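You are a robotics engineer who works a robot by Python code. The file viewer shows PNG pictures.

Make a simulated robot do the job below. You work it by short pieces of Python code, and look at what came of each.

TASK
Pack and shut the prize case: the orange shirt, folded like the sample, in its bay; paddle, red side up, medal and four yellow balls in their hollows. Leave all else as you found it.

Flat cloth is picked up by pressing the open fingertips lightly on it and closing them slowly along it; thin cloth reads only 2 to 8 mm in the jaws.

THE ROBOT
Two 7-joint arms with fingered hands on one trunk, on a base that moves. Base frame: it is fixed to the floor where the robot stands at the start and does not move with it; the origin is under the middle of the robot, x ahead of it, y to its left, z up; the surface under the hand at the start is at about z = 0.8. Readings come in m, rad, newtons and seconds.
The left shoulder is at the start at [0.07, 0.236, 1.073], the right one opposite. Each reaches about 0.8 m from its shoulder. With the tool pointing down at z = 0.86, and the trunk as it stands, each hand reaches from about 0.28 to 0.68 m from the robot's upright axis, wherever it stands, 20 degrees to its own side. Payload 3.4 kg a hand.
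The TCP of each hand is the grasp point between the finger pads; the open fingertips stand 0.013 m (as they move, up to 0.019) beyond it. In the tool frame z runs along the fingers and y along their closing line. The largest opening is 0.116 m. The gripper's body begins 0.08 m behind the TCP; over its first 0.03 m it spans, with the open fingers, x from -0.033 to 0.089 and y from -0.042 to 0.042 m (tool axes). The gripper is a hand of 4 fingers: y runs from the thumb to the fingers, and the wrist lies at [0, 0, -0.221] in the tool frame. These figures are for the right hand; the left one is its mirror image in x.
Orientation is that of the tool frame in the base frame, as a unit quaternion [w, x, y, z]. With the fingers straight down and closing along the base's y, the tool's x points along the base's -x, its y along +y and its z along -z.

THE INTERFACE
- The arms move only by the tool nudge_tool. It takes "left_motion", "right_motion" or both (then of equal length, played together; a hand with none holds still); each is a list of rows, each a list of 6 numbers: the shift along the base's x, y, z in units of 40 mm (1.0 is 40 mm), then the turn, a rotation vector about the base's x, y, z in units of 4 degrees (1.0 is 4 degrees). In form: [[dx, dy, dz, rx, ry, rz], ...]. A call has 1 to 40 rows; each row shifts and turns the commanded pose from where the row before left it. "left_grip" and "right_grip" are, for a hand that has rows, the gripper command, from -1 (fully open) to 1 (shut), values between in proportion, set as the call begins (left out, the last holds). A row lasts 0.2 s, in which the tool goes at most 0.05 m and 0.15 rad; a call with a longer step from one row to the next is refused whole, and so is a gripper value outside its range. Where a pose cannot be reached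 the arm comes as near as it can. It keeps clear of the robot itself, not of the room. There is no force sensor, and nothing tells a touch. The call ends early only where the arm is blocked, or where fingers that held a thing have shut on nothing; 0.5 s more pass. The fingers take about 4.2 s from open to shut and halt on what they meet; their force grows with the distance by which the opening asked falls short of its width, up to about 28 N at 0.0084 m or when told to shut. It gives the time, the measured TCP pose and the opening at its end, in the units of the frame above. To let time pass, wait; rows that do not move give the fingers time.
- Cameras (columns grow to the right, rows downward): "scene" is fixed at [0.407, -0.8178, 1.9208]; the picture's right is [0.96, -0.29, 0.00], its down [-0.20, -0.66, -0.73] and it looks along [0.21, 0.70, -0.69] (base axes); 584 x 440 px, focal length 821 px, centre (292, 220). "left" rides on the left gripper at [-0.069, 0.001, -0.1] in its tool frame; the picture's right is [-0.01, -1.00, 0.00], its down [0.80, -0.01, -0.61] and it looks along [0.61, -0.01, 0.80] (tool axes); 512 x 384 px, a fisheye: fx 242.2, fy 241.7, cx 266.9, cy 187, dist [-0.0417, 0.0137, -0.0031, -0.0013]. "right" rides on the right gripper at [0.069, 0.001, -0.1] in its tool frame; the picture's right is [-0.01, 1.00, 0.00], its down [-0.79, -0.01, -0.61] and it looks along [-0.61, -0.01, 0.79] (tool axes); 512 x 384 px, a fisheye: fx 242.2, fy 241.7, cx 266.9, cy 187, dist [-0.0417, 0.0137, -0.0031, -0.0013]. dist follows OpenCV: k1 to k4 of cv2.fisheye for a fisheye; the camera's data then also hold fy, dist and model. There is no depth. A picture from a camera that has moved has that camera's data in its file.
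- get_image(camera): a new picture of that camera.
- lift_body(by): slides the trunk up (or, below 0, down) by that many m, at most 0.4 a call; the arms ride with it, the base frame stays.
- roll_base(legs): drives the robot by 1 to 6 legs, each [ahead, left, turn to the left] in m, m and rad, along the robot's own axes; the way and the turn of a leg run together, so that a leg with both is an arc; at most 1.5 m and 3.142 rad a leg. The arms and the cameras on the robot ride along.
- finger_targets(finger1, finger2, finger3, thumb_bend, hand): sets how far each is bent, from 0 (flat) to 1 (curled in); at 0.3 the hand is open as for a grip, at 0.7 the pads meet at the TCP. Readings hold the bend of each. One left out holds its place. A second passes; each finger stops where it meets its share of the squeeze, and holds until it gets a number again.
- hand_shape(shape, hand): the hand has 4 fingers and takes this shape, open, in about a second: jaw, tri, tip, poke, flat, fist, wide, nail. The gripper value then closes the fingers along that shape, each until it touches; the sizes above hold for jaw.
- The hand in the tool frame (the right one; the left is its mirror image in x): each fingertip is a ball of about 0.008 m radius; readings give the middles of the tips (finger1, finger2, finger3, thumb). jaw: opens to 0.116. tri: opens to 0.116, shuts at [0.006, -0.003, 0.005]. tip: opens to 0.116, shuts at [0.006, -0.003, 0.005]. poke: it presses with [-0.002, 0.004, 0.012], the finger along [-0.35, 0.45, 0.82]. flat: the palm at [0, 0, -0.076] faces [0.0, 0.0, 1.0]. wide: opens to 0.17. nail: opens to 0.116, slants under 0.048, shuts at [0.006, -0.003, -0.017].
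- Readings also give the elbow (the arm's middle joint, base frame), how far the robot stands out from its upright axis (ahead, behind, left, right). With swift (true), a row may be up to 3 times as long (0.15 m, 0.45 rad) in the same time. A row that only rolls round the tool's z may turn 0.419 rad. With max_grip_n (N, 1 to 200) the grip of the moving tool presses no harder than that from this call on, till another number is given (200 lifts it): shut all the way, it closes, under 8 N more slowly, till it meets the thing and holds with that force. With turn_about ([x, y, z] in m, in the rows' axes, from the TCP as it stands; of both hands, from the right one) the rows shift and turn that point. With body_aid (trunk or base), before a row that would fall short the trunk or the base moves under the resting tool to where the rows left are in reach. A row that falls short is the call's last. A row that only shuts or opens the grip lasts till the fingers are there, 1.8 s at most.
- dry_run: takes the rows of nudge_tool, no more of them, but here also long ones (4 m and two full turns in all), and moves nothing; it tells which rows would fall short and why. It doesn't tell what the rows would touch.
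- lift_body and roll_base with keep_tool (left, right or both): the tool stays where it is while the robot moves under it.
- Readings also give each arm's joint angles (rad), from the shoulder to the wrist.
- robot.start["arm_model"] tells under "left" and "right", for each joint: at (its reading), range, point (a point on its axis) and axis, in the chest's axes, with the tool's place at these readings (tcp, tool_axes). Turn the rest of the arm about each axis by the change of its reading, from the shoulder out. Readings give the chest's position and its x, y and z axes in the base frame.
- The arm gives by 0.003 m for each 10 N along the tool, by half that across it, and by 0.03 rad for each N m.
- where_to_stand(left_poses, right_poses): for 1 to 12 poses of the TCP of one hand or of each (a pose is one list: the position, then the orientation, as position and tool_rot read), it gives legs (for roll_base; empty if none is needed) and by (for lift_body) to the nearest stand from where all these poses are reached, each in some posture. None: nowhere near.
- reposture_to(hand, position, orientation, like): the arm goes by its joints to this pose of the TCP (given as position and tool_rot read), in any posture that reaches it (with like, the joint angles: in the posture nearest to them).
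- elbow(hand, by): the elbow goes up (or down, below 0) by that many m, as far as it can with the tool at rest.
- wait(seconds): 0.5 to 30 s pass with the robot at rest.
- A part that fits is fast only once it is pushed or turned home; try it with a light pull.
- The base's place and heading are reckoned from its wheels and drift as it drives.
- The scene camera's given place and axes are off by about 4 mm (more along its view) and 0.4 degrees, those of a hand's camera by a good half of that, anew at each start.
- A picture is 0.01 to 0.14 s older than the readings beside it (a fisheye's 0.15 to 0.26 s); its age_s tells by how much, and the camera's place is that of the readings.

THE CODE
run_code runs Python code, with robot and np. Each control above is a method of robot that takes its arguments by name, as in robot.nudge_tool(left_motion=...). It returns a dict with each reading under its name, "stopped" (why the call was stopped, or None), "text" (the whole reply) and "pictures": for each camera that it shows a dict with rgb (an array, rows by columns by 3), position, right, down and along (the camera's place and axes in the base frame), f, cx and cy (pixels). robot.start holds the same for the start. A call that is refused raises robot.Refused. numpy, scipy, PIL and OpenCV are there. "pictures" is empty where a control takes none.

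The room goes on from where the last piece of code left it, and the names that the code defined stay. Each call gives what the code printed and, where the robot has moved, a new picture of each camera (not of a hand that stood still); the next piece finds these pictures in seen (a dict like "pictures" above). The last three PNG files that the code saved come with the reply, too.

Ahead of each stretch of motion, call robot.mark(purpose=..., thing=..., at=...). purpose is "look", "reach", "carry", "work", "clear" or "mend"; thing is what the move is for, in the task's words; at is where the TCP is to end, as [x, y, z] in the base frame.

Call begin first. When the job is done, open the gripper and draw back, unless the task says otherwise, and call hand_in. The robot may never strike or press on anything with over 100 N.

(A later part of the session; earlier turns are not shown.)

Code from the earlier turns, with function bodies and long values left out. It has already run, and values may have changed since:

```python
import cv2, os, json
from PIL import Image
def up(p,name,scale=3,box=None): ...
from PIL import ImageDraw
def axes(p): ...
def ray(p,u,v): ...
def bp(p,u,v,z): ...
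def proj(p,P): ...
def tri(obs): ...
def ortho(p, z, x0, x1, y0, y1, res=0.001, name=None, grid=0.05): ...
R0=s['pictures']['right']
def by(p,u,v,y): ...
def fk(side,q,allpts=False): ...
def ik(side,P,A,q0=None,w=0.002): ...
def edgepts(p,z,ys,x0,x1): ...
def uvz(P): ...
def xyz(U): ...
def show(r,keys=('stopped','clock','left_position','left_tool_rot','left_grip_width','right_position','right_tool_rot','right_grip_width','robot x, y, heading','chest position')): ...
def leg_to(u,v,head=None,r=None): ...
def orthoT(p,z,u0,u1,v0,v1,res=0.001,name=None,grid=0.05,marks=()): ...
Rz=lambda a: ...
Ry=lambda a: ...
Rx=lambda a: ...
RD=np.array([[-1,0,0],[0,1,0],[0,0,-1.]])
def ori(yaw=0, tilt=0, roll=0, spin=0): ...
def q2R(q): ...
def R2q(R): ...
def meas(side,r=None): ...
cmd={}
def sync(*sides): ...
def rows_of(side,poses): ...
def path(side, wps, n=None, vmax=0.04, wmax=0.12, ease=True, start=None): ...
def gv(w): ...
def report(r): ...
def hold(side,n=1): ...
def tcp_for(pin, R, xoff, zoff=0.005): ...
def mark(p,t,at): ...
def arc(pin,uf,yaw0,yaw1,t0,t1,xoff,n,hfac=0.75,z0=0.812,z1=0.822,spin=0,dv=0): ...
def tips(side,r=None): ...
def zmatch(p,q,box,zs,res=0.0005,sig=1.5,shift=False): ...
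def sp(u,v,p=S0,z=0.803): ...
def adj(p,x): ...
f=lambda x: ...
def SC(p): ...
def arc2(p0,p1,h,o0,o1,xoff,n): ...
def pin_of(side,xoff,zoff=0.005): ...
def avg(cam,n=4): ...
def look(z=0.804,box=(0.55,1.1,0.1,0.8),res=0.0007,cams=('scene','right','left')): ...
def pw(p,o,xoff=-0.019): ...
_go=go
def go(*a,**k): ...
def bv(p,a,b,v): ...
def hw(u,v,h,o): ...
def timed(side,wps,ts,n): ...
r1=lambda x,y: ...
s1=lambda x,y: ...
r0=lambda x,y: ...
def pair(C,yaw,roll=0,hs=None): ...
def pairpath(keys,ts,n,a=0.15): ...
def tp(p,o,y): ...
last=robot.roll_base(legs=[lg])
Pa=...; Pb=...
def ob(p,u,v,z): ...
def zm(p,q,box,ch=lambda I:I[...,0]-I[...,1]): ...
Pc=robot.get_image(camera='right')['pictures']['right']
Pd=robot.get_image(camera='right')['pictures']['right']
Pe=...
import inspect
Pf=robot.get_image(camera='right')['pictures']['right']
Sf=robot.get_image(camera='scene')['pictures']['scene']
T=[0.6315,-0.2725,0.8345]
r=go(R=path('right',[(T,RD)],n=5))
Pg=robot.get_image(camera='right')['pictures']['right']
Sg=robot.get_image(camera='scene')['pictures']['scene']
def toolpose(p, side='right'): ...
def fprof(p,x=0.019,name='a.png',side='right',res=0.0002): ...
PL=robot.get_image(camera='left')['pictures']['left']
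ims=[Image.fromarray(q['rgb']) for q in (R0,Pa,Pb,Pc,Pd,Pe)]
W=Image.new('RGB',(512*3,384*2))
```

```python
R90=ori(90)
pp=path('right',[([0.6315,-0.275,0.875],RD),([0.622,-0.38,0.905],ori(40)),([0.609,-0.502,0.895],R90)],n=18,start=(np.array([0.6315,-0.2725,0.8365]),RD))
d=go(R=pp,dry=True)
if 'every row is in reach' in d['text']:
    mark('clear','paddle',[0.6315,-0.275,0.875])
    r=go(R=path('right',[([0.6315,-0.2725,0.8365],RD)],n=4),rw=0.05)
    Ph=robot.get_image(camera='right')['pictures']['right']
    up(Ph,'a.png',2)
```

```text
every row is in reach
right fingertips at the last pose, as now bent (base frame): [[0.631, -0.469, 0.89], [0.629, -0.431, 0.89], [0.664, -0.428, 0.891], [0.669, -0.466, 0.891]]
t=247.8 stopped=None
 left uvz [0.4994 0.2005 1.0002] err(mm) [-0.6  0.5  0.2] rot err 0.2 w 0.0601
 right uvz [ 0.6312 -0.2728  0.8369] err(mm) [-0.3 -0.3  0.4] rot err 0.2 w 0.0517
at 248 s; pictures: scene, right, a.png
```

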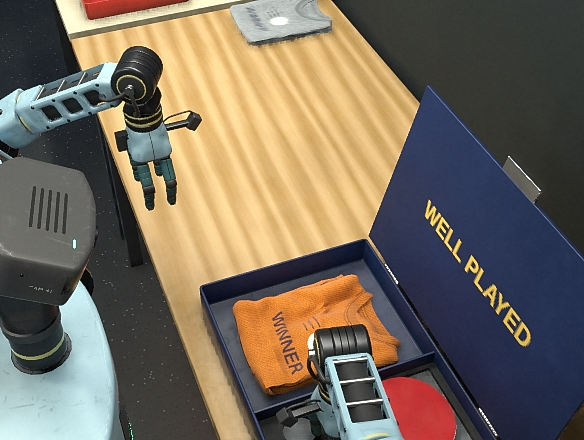

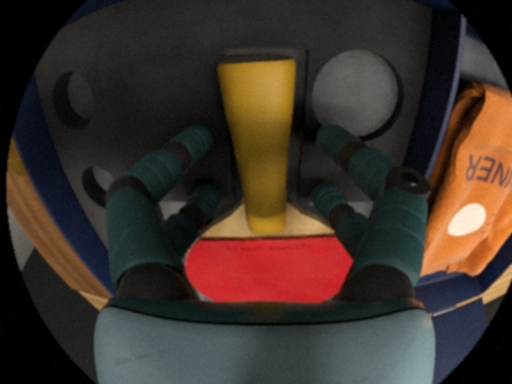

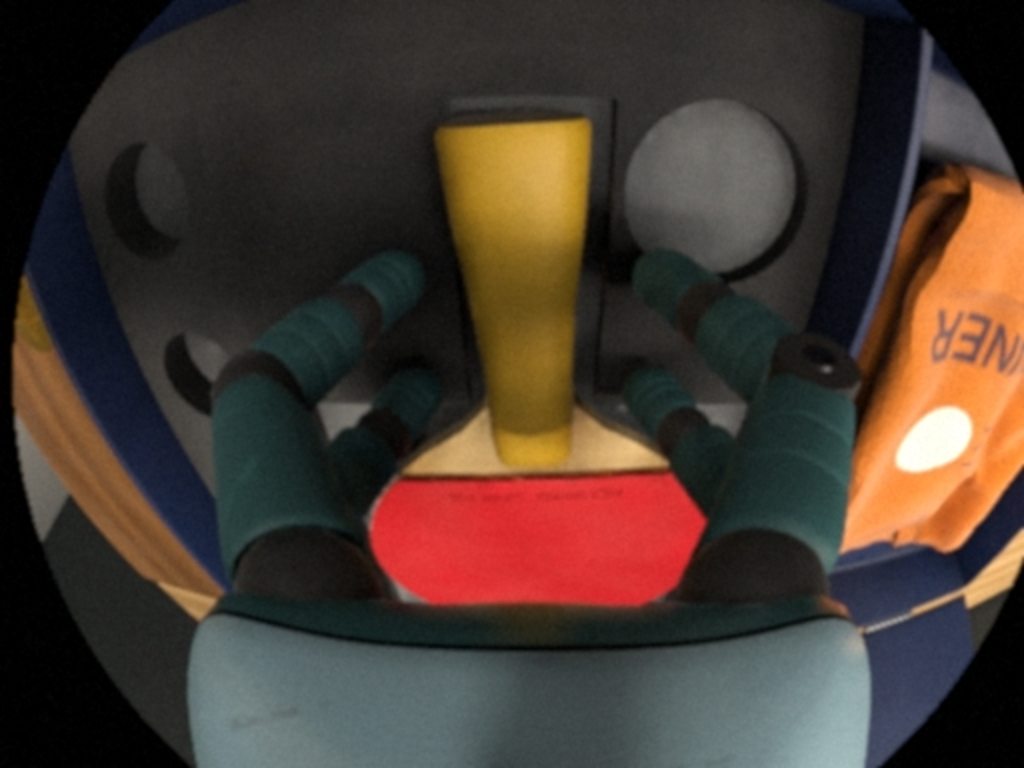

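```python
pp=path('right',[([0.6315,-0.275,0.875],RD),([0.622,-0.38,0.905],ori(40)),([0.609,-0.502,0.895],R90)],n=18)
mark('reach','medal',[0.609,-0.502,0.895])
r=go(R=pp,rw=0.056)
Pi=robot.get_image(camera='right')['pictures']['right']
Si=robot.get_image(camera='scene')['pictures']['scene']
up(Pi,'a.png',2.2)
orthoT(Pi,0.8255,0.47,0.72,-0.68,-0.42,0.0003,'b.png',grid=0.02)
up(Si,'c.png',4,(260,300,540,440))
```

```text
t=252.5 stopped=None
 left uvz [0.4993 0.1998 1.0005] err(mm) [-0.7 -0.2  0.5] rot err 0.0 w 0.0601
 right uvz [ 0.6085 -0.5023  0.8951] err(mm) [-0.5 -0.3  0.1] rot err 0.3 w 0.0561
at 253 s; pictures: scene, right, a.png, b.png, c.png
```

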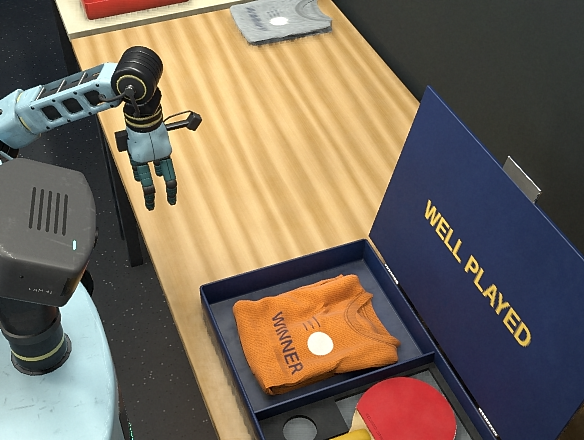

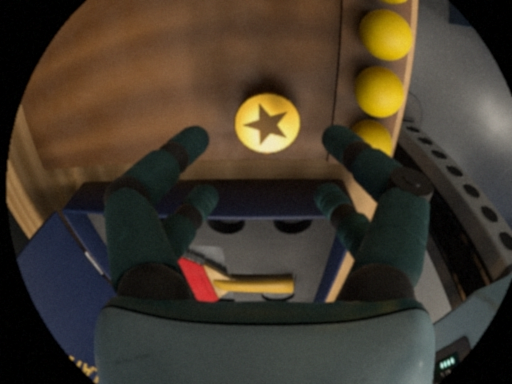

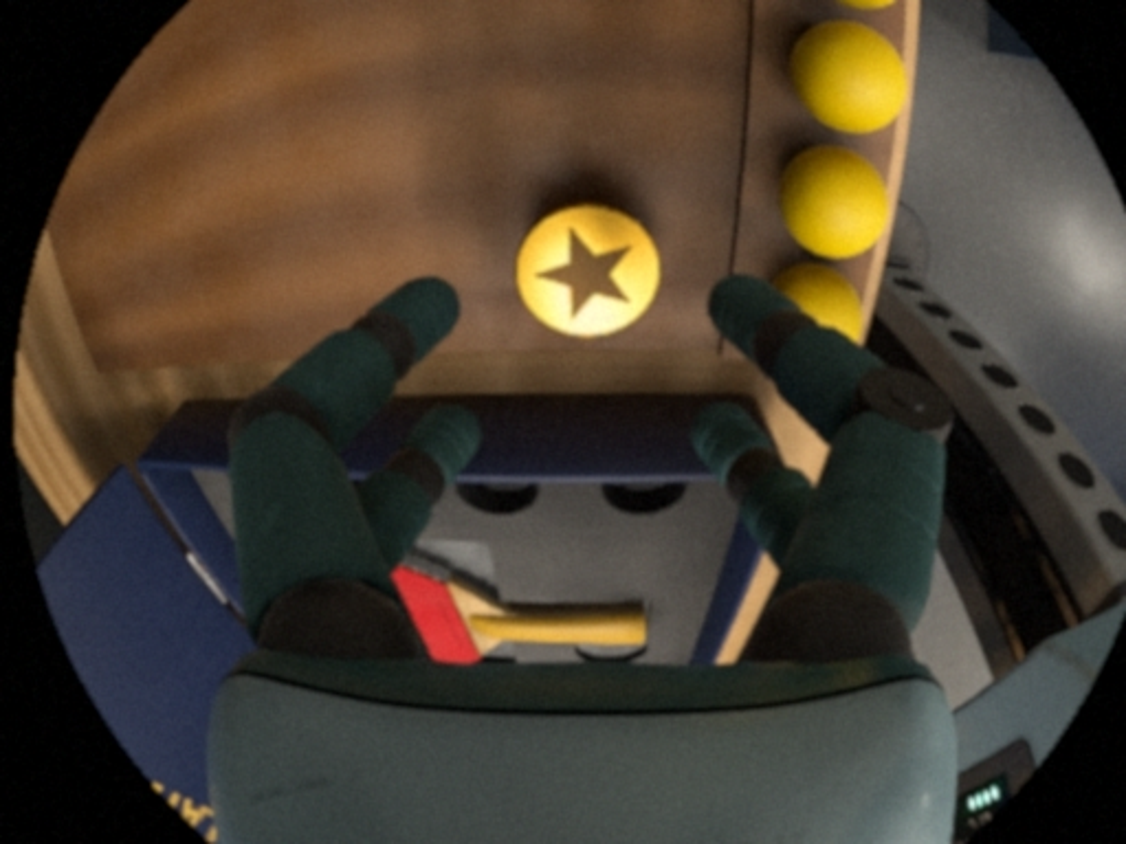

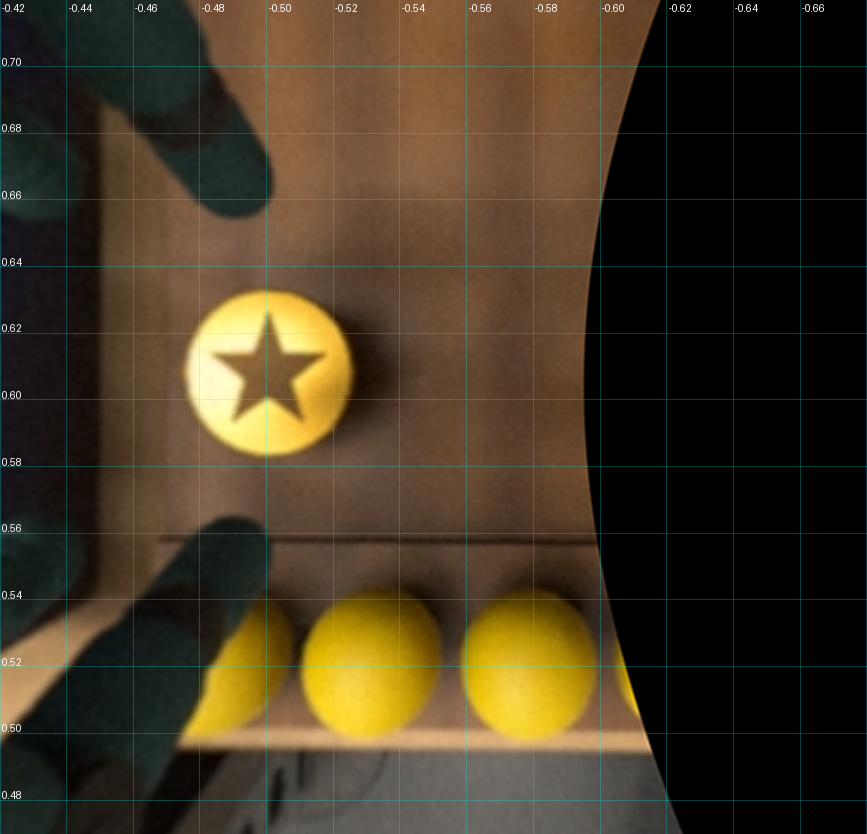

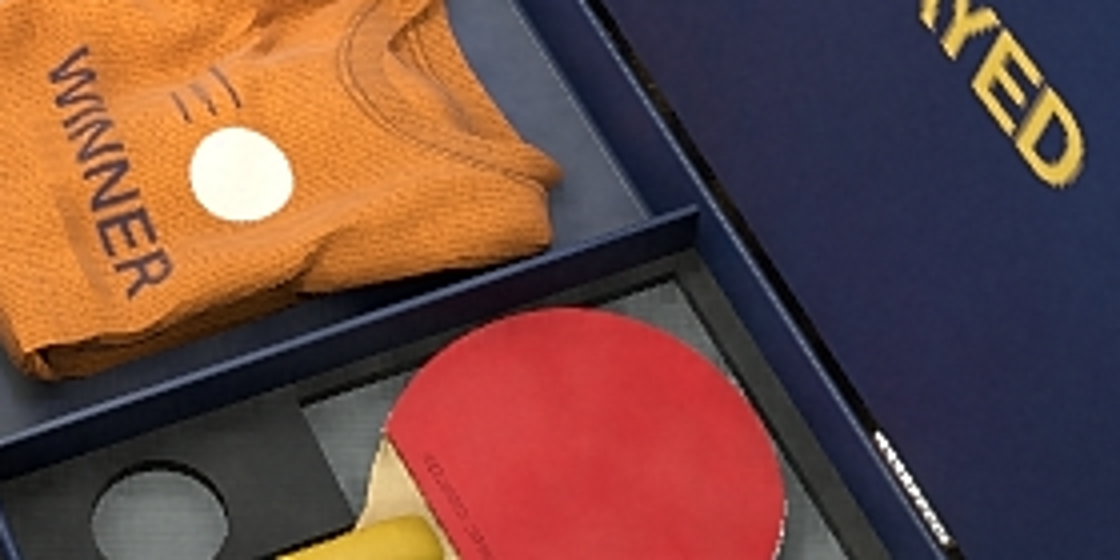

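```python
def avg(cam,n=6):
    ps=[robot.get_image(camera=cam)['pictures'][cam] for _ in range(n)]
    p=dict(ps[-1]);p['rgb']=np.mean([q['rgb'].astype(float) for q in ps],0).round().astype(np.uint8);return p
Si=avg('scene');Pi=avg('right')
def bright(p,g=0.6):
    q=dict(p);q['rgb']=(255*(p['rgb']/255.)**g).astype(np.uint8);return q
orthoT(bright(SC(Si)),0.82,0.55,0.87,-0.38,-0.15,0.0003,'a.png',grid=0.02)
orthoT(bright(Ph),0.82,0.55,0.87,-0.38,-0.15,0.0003,'b.png',grid=0.02)
up(bright(Pi),'c.png',6,(160,60,340,320))
```

```text
at 253 s; pictures: a.png, b.png, c.png
```

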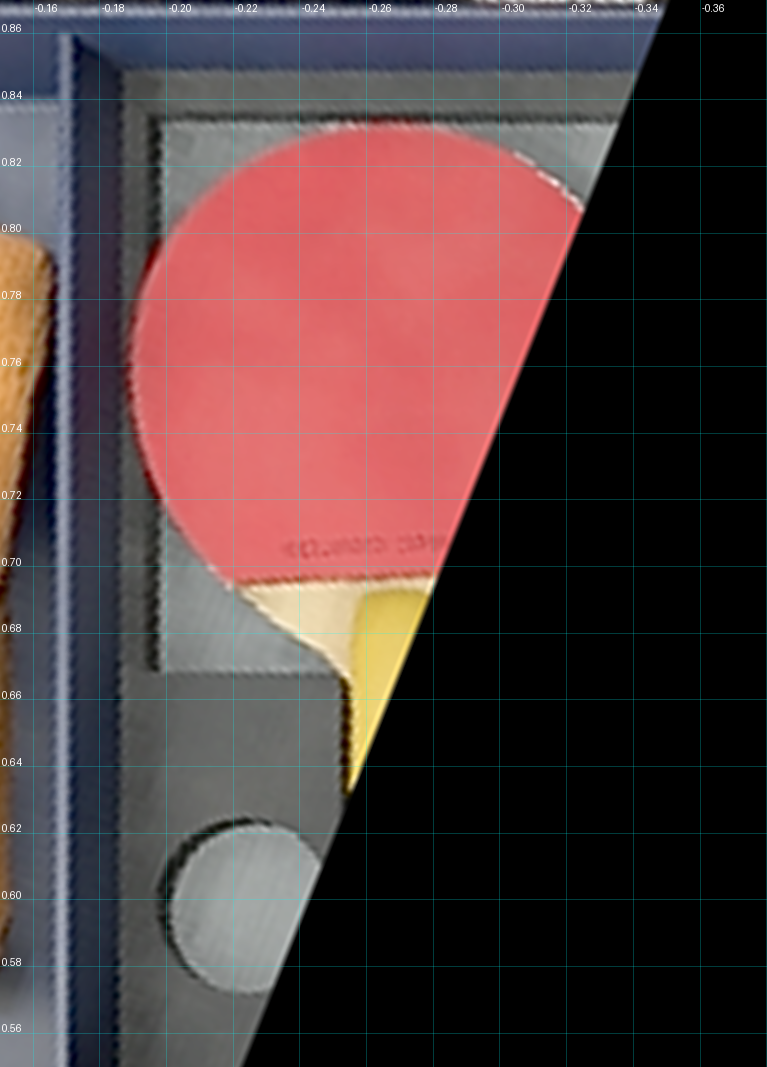

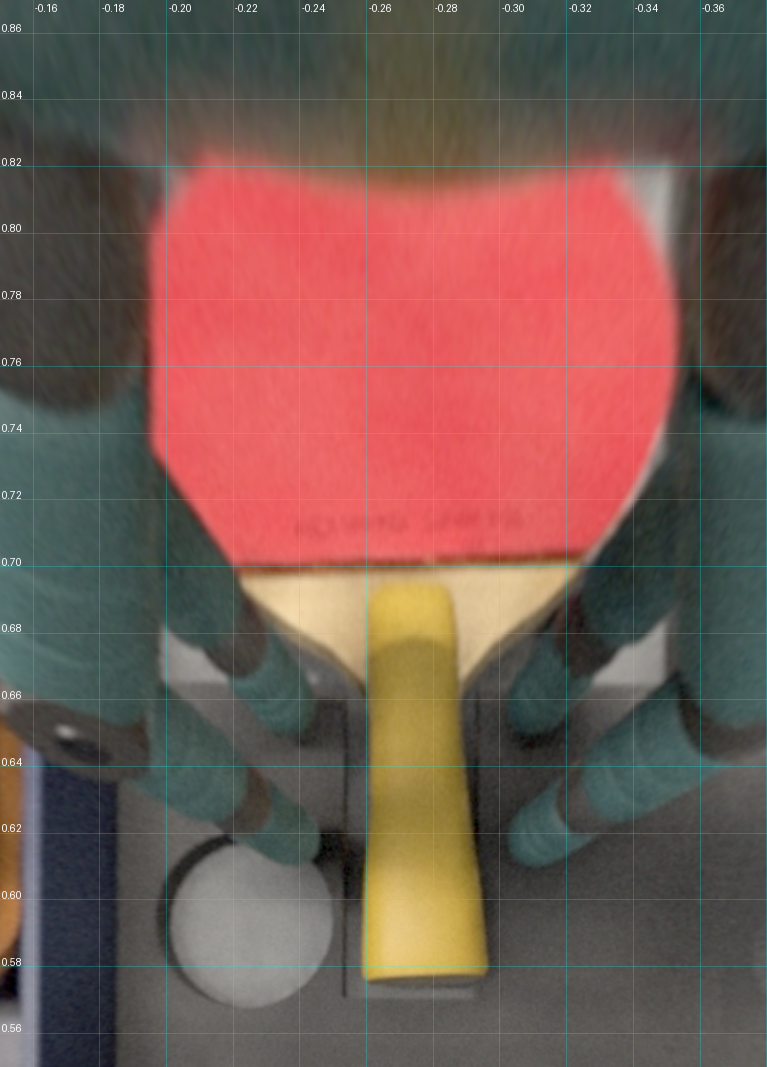

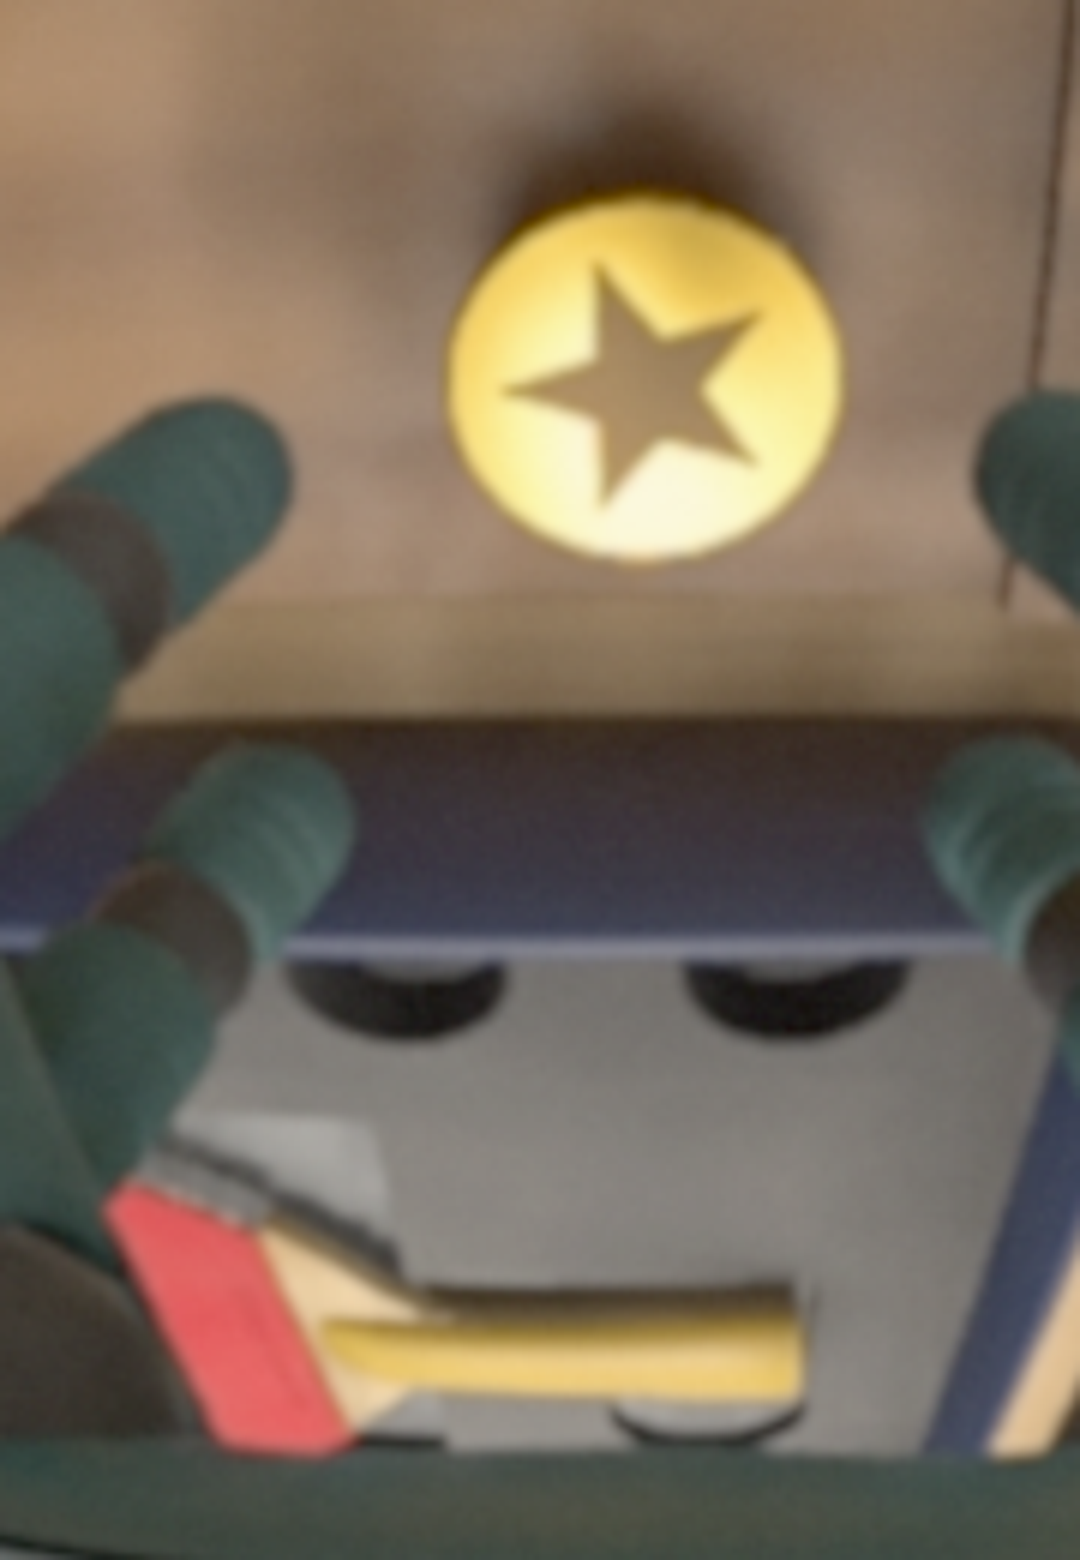

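```python
ims=[]
for q in (Pa,Pb,Pc,Pi):
    im=orthoT(bright(q,0.5),0.8255,0.565,0.655,-0.55,-0.455,0.0002,'t.png',grid=0.01)
    ims.append(Image.open('t.png').copy())
W=Image.new('RGB',(ims[0].width*2,ims[0].height*2))
for i,im in enumerate(ims): W.paste(im,((i%2)*ims[0].width,(i//2)*ims[0].height))
W.save('a.png')
import os; os.remove('t.png')
zs=np.arange(0.80,0.84,0.0005)
for a,b in ((Pb,Pc),(Pc,Pi),(Pa,Pi),(Pa,Pc)):
    print(zm(a,b,(0.588,0.628,-0.522,-0.482),ch=lambda I:I[...,0]+I[...,1]))
```

```text
(0.826, 0.839)
(0.8195, 0.716)
(0.827, 0.424)
(0.825, 0.418)
at 253 s; pictures: a.png
```

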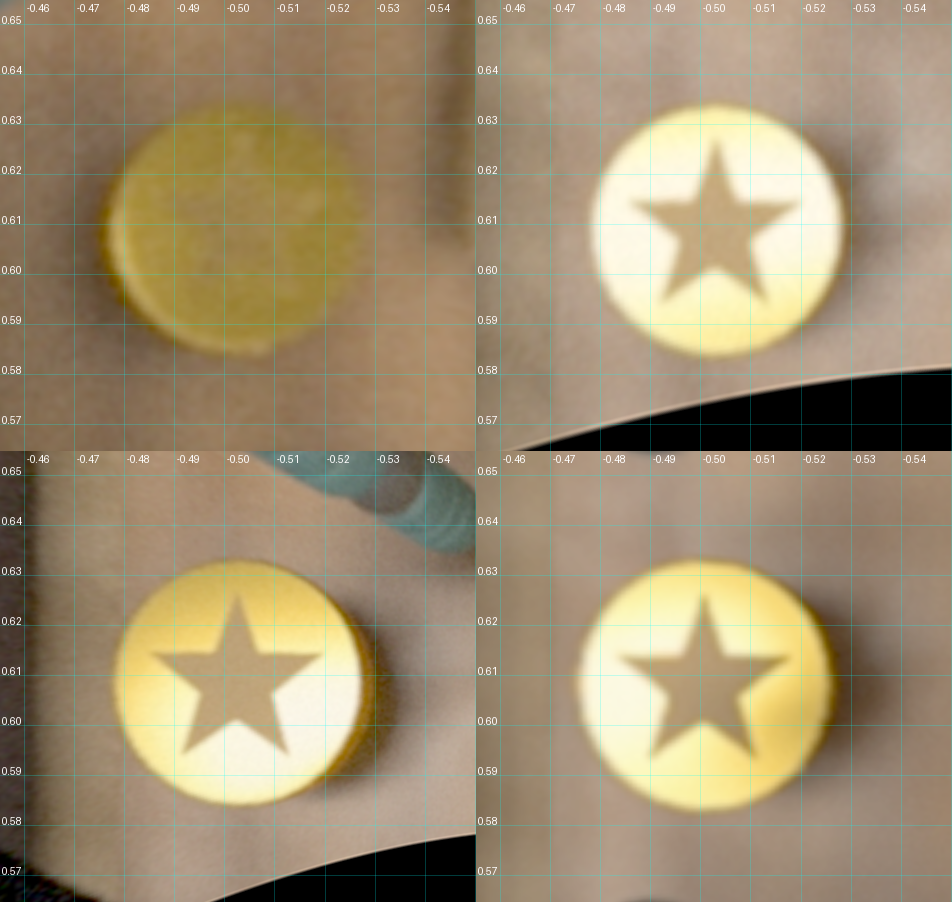

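```python
def drawtips(p,r,name,scale=5,box=(150,100,400,260),side='right',rad=0.008,extra=()):
    P,R=toolpose(p,side)
    I=Image.fromarray(bright(p,0.5)['rgb']).crop(box);I=I.resize((I.width*scale,I.height*scale),Image.BICUBIC);D=ImageDraw.Draw(I)
    C=np.array(p['position'])
    for t in r[side+'_fingertips']:
        W=P+R@np.array(t);d=W-C;d/=np.linalg.norm(d);a=np.cross(d,[0,0,1.]);a/=np.linalg.norm(a);b=np.cross(d,a)
        th=np.linspace(0,2*np.pi,40)
        uv=proj(p,W+rad*(np.cos(th)[:,None]*a+np.sin(th)[:,None]*b))
        D.line([((x-box[0])*scale,(y-box[1])*scale) for x,y in uv],fill=(255,0,0))
    for pts in extra:
        uv=proj(p,xyz(pts));D.line([((x-box[0])*scale,(y-box[1])*scale) for x,y in uv],fill=(0,255,255))
    I.save(name)
drawtips(Pi,last,'a.png')
print(last['right_fingertips'])
```

```text
[[0.019, 0.0369, 0.0051], [-0.019, 0.0359, 0.0048], [-0.0187, -0.0364, 0.0052], [0.0189, -0.0362, 0.0049]]
at 253 s; pictures: a.png
```

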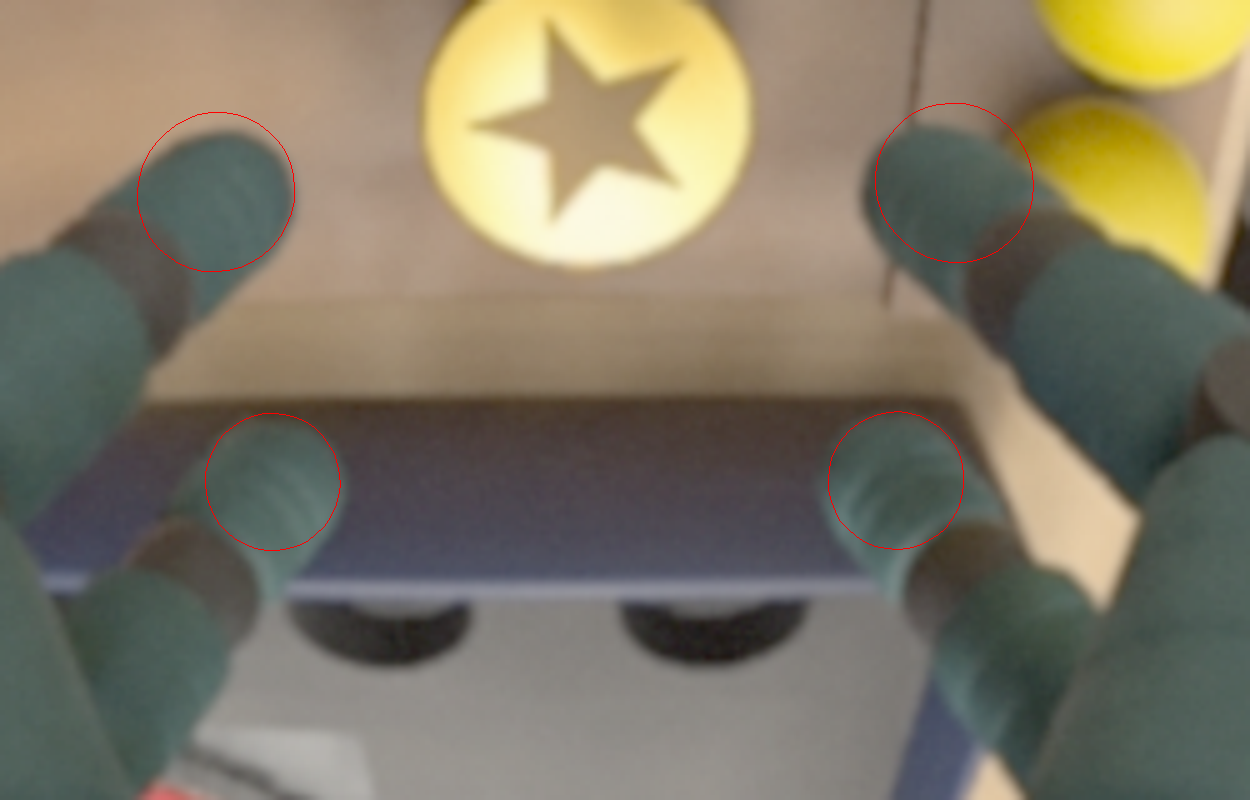

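```python
T=[0.6085,-0.5018,0.829]
mark('reach','medal',T)
r=go(R=path('right',[(T,R90)],n=7),rw=0.05)
Pj=avg('right',4)
def circ(c,rad,z,n=60):
    th=np.linspace(0,2*np.pi,n);return np.stack([c[0]+rad*np.cos(th),c[1]+rad*np.sin(th),np.full(n,z)],-1)
drawtips(Pj,last,'a.png',extra=[circ((0.6085,-0.5018),0.0247,0.8255),circ((0.6085,-0.5018),0.0247,0.8185)])
```

```text
t=254.4 stopped=None
 left uvz [0.4993 0.1998 1.0005] err(mm) [-0.7 -0.2  0.5] rot err 0.0 w 0.0601
 right uvz [ 0.6078 -0.502   0.8289] err(mm) [-0.7 -0.2 -0.1] rot err 0.2 w 0.0495
at 254 s; pictures: scene, right, a.png
```

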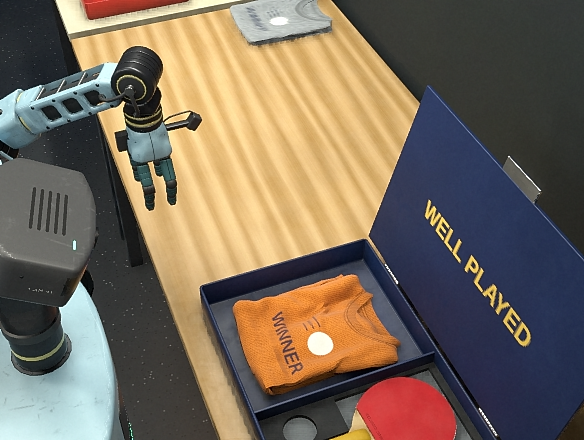

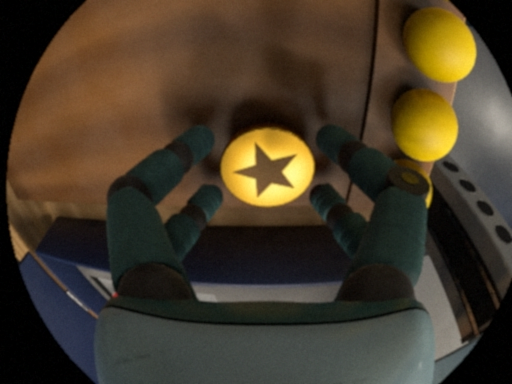

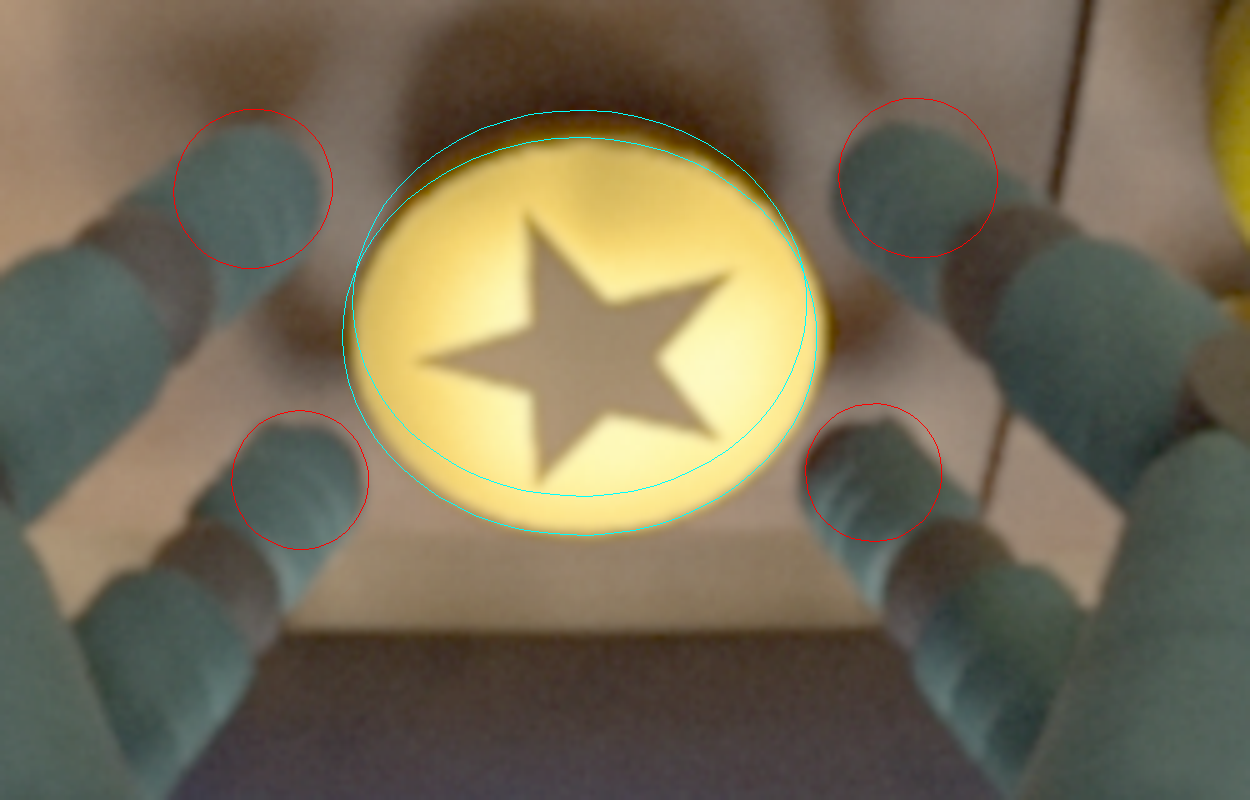

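```python
r=go(R=path('right',[([0.608,-0.5018,0.829],R90)],n=4),rw=0.0,max_grip_n=12)
print(r['right_fingertips'])
Pk=avg('right',4)
drawtips(Pk,last,'a.png',extra=[circ((0.6075,-0.5018),0.0247,0.8255)])
```

```text
t=256.2 stopped=None
 left uvz [0.4993 0.1998 1.0005] err(mm) [-0.7 -0.2  0.5] rot err 0.0 w 0.0601
 right uvz [ 0.6076 -0.502   0.8288] err(mm) [-0.4 -0.2 -0.2] rot err 0.3 w 0.0323
[[0.0188, 0.0249, 0.0044], [-0.0195, 0.0242, 0.0035], [-0.0191, -0.0231, 0.0042], [0.0189, -0.0226, 0.0041]]
at 256 s; pictures: scene, right, a.png
```

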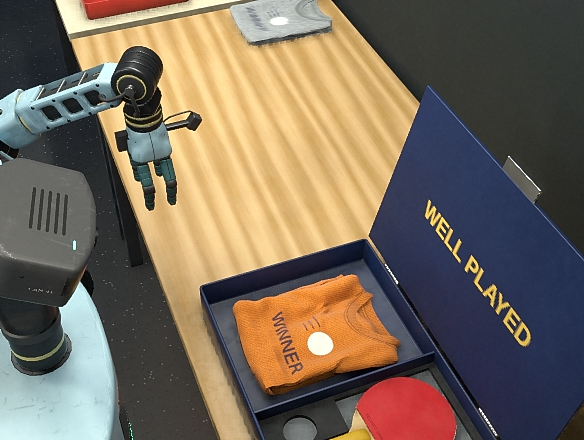

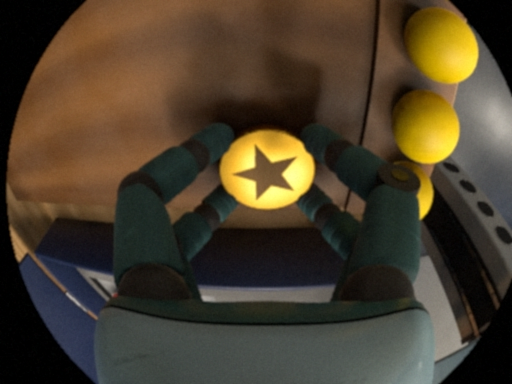

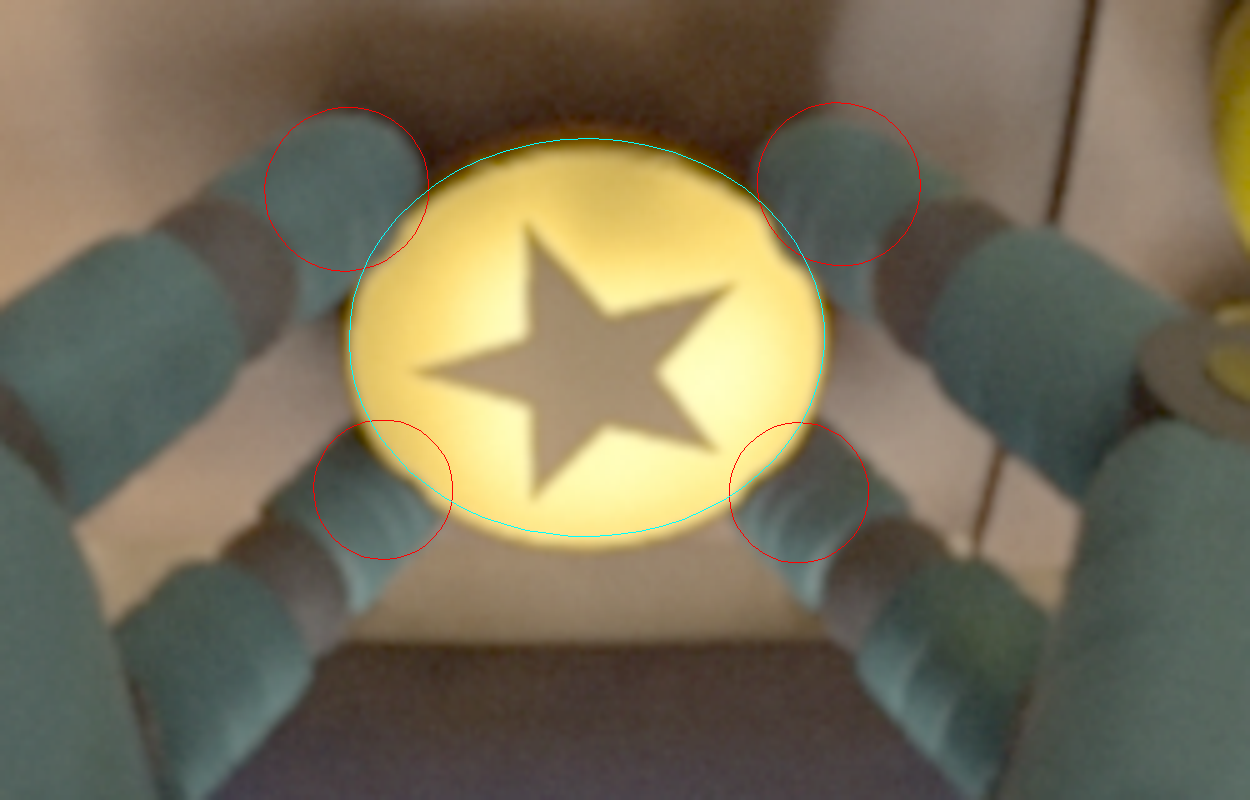

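```python
T=[0.5955,-0.2235,0.862]
pp=path('right',[([0.608,-0.500,0.862],R90),([0.605,-0.44,0.893],R90),([0.598,-0.29,0.888],R90),(T,R90)],n=18)
d=go(R=pp,dry=True)
if 'every row is in reach' in d['text']:
    mark('carry','medal',[0.5955,-0.2235,0.834])
    r=go(R=pp)
    print(r['right_fingertips'])
    Pl=avg('right',4)
    drawtips(Pl,last,'a.png',box=(150,50,400,260),extra=[circ((0.595,-0.2235),0.0265,0.82),circ(meas('right',r)[0][:2],0.0247,0.8585)])
    orthoT(bright(Pl),0.82,0.52,0.87,-0.38,-0.15,0.0003,'b.png',grid=0.02)
```

```text
every row is in reach
right fingertips at the last pose, as now bent (base frame): [[0.589, -0.194, 0.857], [0.586, -0.156, 0.858], [0.633, -0.152, 0.858], [0.636, -0.189, 0.858]]
t=261.4 stopped=None
 left uvz [0.4993 0.2005 1.0003] err(mm) [-0.7  0.5  0.3] rot err 0.2 w 0.0601
 right uvz [ 0.5955 -0.2239  0.8621] err(mm) [-0.  -0.4  0.1] rot err 0.3 w 0.0326
[[0.0189, 0.0234, 0.0045], [-0.0195, 0.0242, 0.0035], [-0.0191, -0.0231, 0.0042], [0.0189, -0.0226, 0.0041]]
at 261 s; pictures: scene, right, a.png, b.png
```

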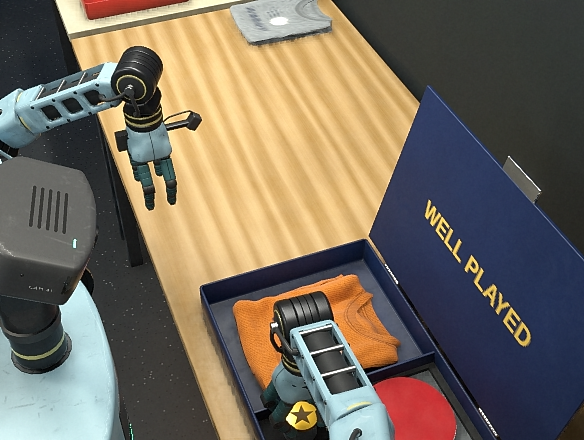

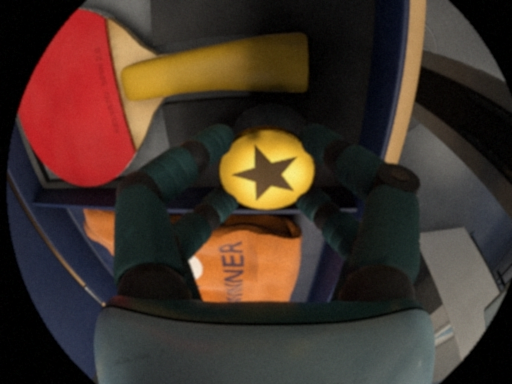

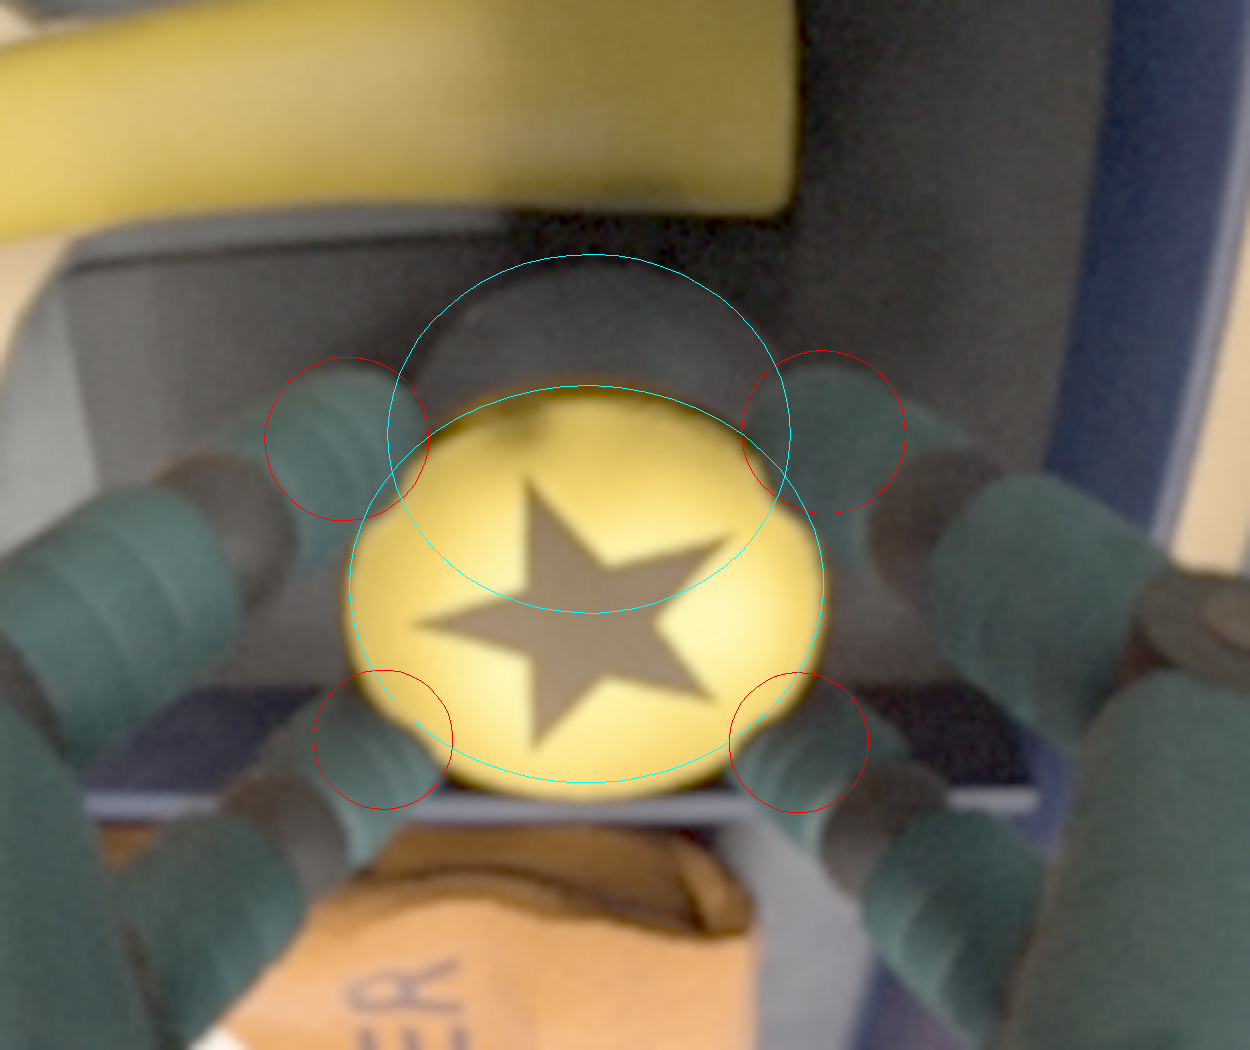

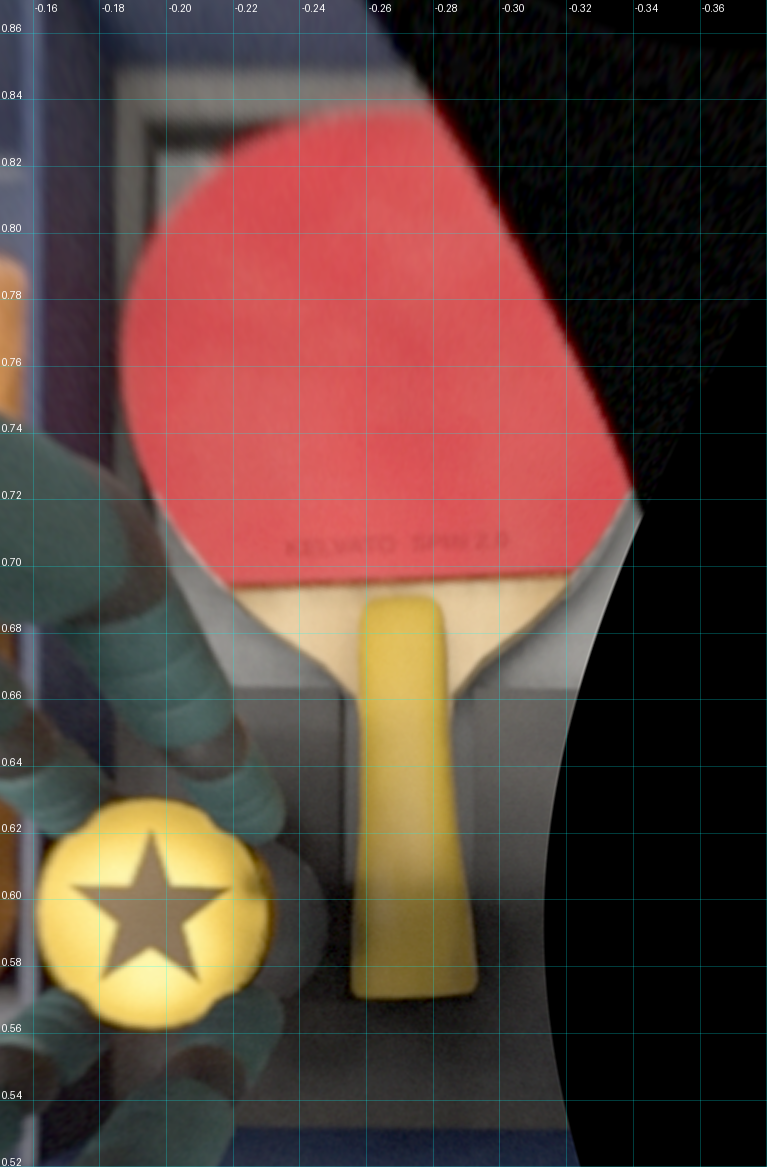

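```python
from scipy.optimize import least_squares
from scipy.ndimage import map_coordinates, gaussian_filter
def edgepts(p,c,rad,z,angs,ch,span=0.004,sign=-1,sig=0.7):
    img=gaussian_filter(ch(p['rgb'].astype(float)),sig);out=[]
    rr=np.arange(-span,span,0.0001)
    for a in np.radians(angs):
        pts=np.stack([c[0]+(rad+rr)*np.cos(a),c[1]+(rad+rr)*np.sin(a),np.full_like(rr,z)],-1)
        uv=proj(p,xyz(pts));s=map_coordinates(img,[uv[:,1]-0.5,uv[:,0]-0.5],order=3,mode='nearest')
        g=sign*np.gradient(s);i=int(np.argmax(g[3:-3]))+3
        out.append(np.r_[pts[i],g[i]])
    return np.array(out)
def fitc(E,R=None):
    f=lambda x:np.hypot(E[:,0]-x[0],E[:,1]-x[1])-(R if R else x[2])
    s=least_squares(f,[E[:,0].mean(),E[:,1].mean(),0.025],loss='soft_l1',f_scale=0.0003)
    return np.round(s.x,5),round(float(np.std(s.fun)),5)
lum=lambda I:I.sum(-1)
Pl=avg('right',10)
angs=np.r_[np.arange(-20,30,5),np.arange(65,120,5),np.arange(155,200,5),np.arange(255,290,5)]
for z in (0.8575,0.8585,0.8595):
    print('medal',z,fitc(edgepts(Pl,(0.5955,-0.2228),0.025,z,angs,lambda I:I[...,1])))
for q,nm in ((Pj,'Pj'),(Pi,'Pi'),(Pb,'Pb'),(Pc,'Pc')):
    print(nm,fitc(edgepts(q,(0.608,-0.502),0.025,0.8255,np.arange(0,360,10),lambda I:I[...,1],span=0.005)))
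E=edgepts(Pl,(0.5935,-0.222),0.0265,0.82,np.arange(215,330,5),lum)
print('hollow arc',fitc(E),fitc(E,0.0265),fitc(E,0.027),fitc(E,0.026))
# hollow in the yaw 0 pictures: top edge on near/right side (floor->foam), and far/left side (wall->foam)
for q,nm in ((Pg,'Pg'),(Pf,'Pf'),(Pa,'Pa')):
    E1=edgepts(q,(0.594,-0.2235),0.0265,0.82,np.arange(180,270,5),lum,sign=-1)
    E2=edgepts(q,(0.594,-0.2235),0.0275,0.82,np.arange(20,100,5),lum,sign=1,span=0.003)
    print(nm,fitc(np.r_[E1,E2]),fitc(E1,0.0265))
orthoT(bright(Pl,0.4),0.82,0.55,0.64,-0.28,-0.18,0.0001,'a.png',grid=0.01,marks=E[:,:2])
print(meas('right',last))
```

```text
medal 0.8575 (array([ 0.5958, -0.2212,  0.0252]), 0.00018)
medal 0.8585 (array([ 0.5958, -0.2219,  0.0249]), 0.00019)
medal 0.8595 (array([ 0.5958, -0.2226,  0.0247]), 0.00056)
Pj (array([ 0.6076, -0.5018,  0.0242]), 0.00016)
Pi (array([ 0.608 , -0.5008,  0.0246]), 0.00012)
Pb (array([ 0.6089, -0.5031,  0.0246]), 0.00011)
Pc (array([ 0.6086, -0.5026,  0.0243]), 0.00014)
hollow arc (array([ 0.5931, -0.2213,  0.027 ]), 0.00016) (array([ 0.5931, -0.2219,  0.025 ]), 0.00018) (array([ 0.5931, -0.2213,  0.025 ]), 0.00016) (array([ 0.5931, -0.2224,  0.025 ]), 0.00023)
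Pg (array([ 0.5941, -0.2235,  0.0263]), 0.00013) (array([ 0.5943, -0.2234,  0.025 ]), 8e-05)
Pf (array([ 0.594 , -0.224 ,  0.0262]), 0.00097) (array([ 0.5939, -0.2233,  0.025 ]), 0.00115)
Pa (array([ 0.595 , -0.223 ,  0.0261]), 0.00022) (array([ 0.5954, -0.2226,  0.025 ]), 0.00022)
(array([ 0.5955, -0.2239,  0.8621]), array([[-0.0027, -1.    , -0.0042],
       [-1.    ,  0.0027,  0.0016],
       [-0.0016,  0.0042, -1.    ]]))
at 261 s; pictures: a.png
```

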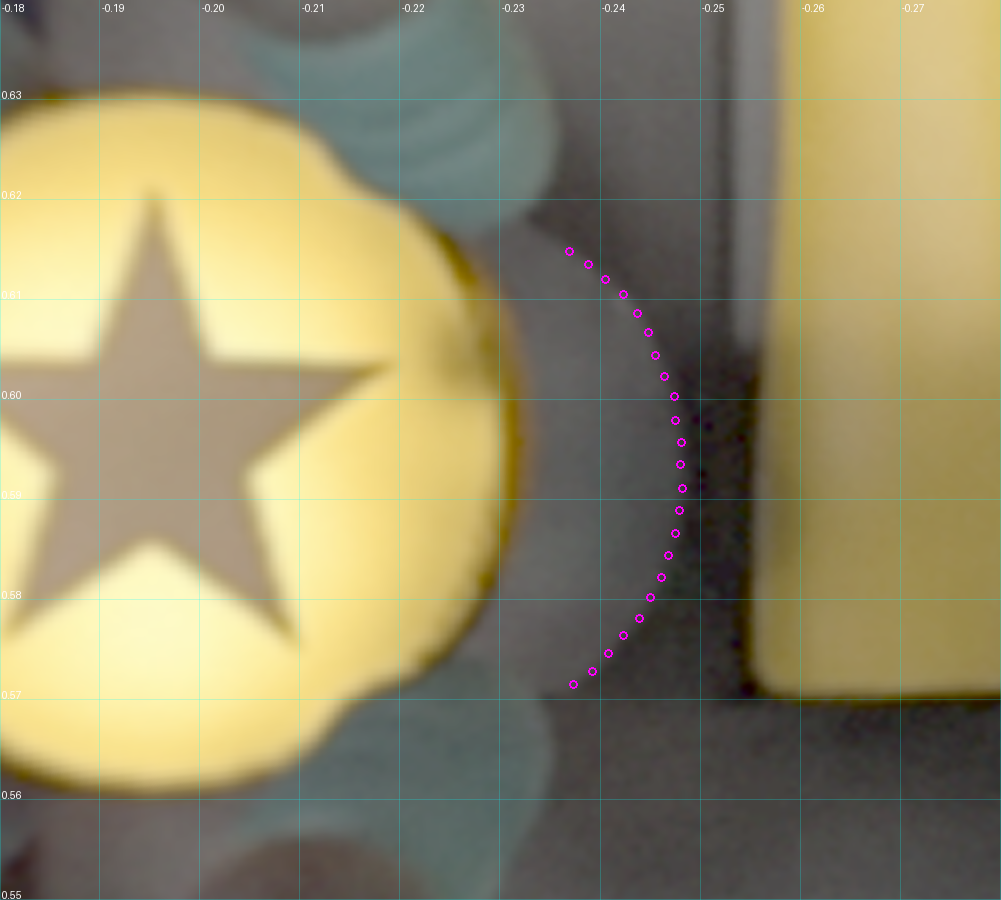

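```python
T=[0.5929,-0.2239,0.8335]
mark('carry','medal',T)
r=go(R=path('right',[([0.5932,-0.2239,0.85],R90),(T,R90)],n=6))
print(r['right_fingertips'])
Pm=avg('right',12)
Pt=meas('right',r)[0]
E=edgepts(Pm,(Pt[0],Pt[1]+0.002),0.025,Pt[2]-0.0039,angs,lambda I:I[...,1]);print('medal',fitc(E))
E=edgepts(Pm,(0.5931,-0.222),0.0268,0.82,np.arange(235,310,5),lum,span=0.002);print('arc',fitc(E,0.0263))
drawtips(bright(Pm,0.7),last,'a.png',box=(190,90,350,230),scale=7,extra=[circ((0.5931,-0.2221),0.0263,0.82)])
```

```text
t=263.3 stopped=None
 left uvz [0.4991 0.2005 1.0002] err(mm) [-0.9  0.5  0.2] rot err 0.1 w 0.0601
 right uvz [ 0.5925 -0.2241  0.8353] err(mm) [-0.4 -0.2  1.8] rot err 0.2 w 0.0326
[[0.0189, 0.0234, 0.0045], [-0.0195, 0.0242, 0.0035], [-0.0191, -0.0231, 0.0042], [0.0189, -0.0226, 0.0041]]
medal (array([ 0.593 , -0.2216,  0.0251]), 0.00023)
arc (array([ 0.5941, -0.2228,  0.025 ]), 0.00114)
at 263 s; pictures: scene, right, a.png
```

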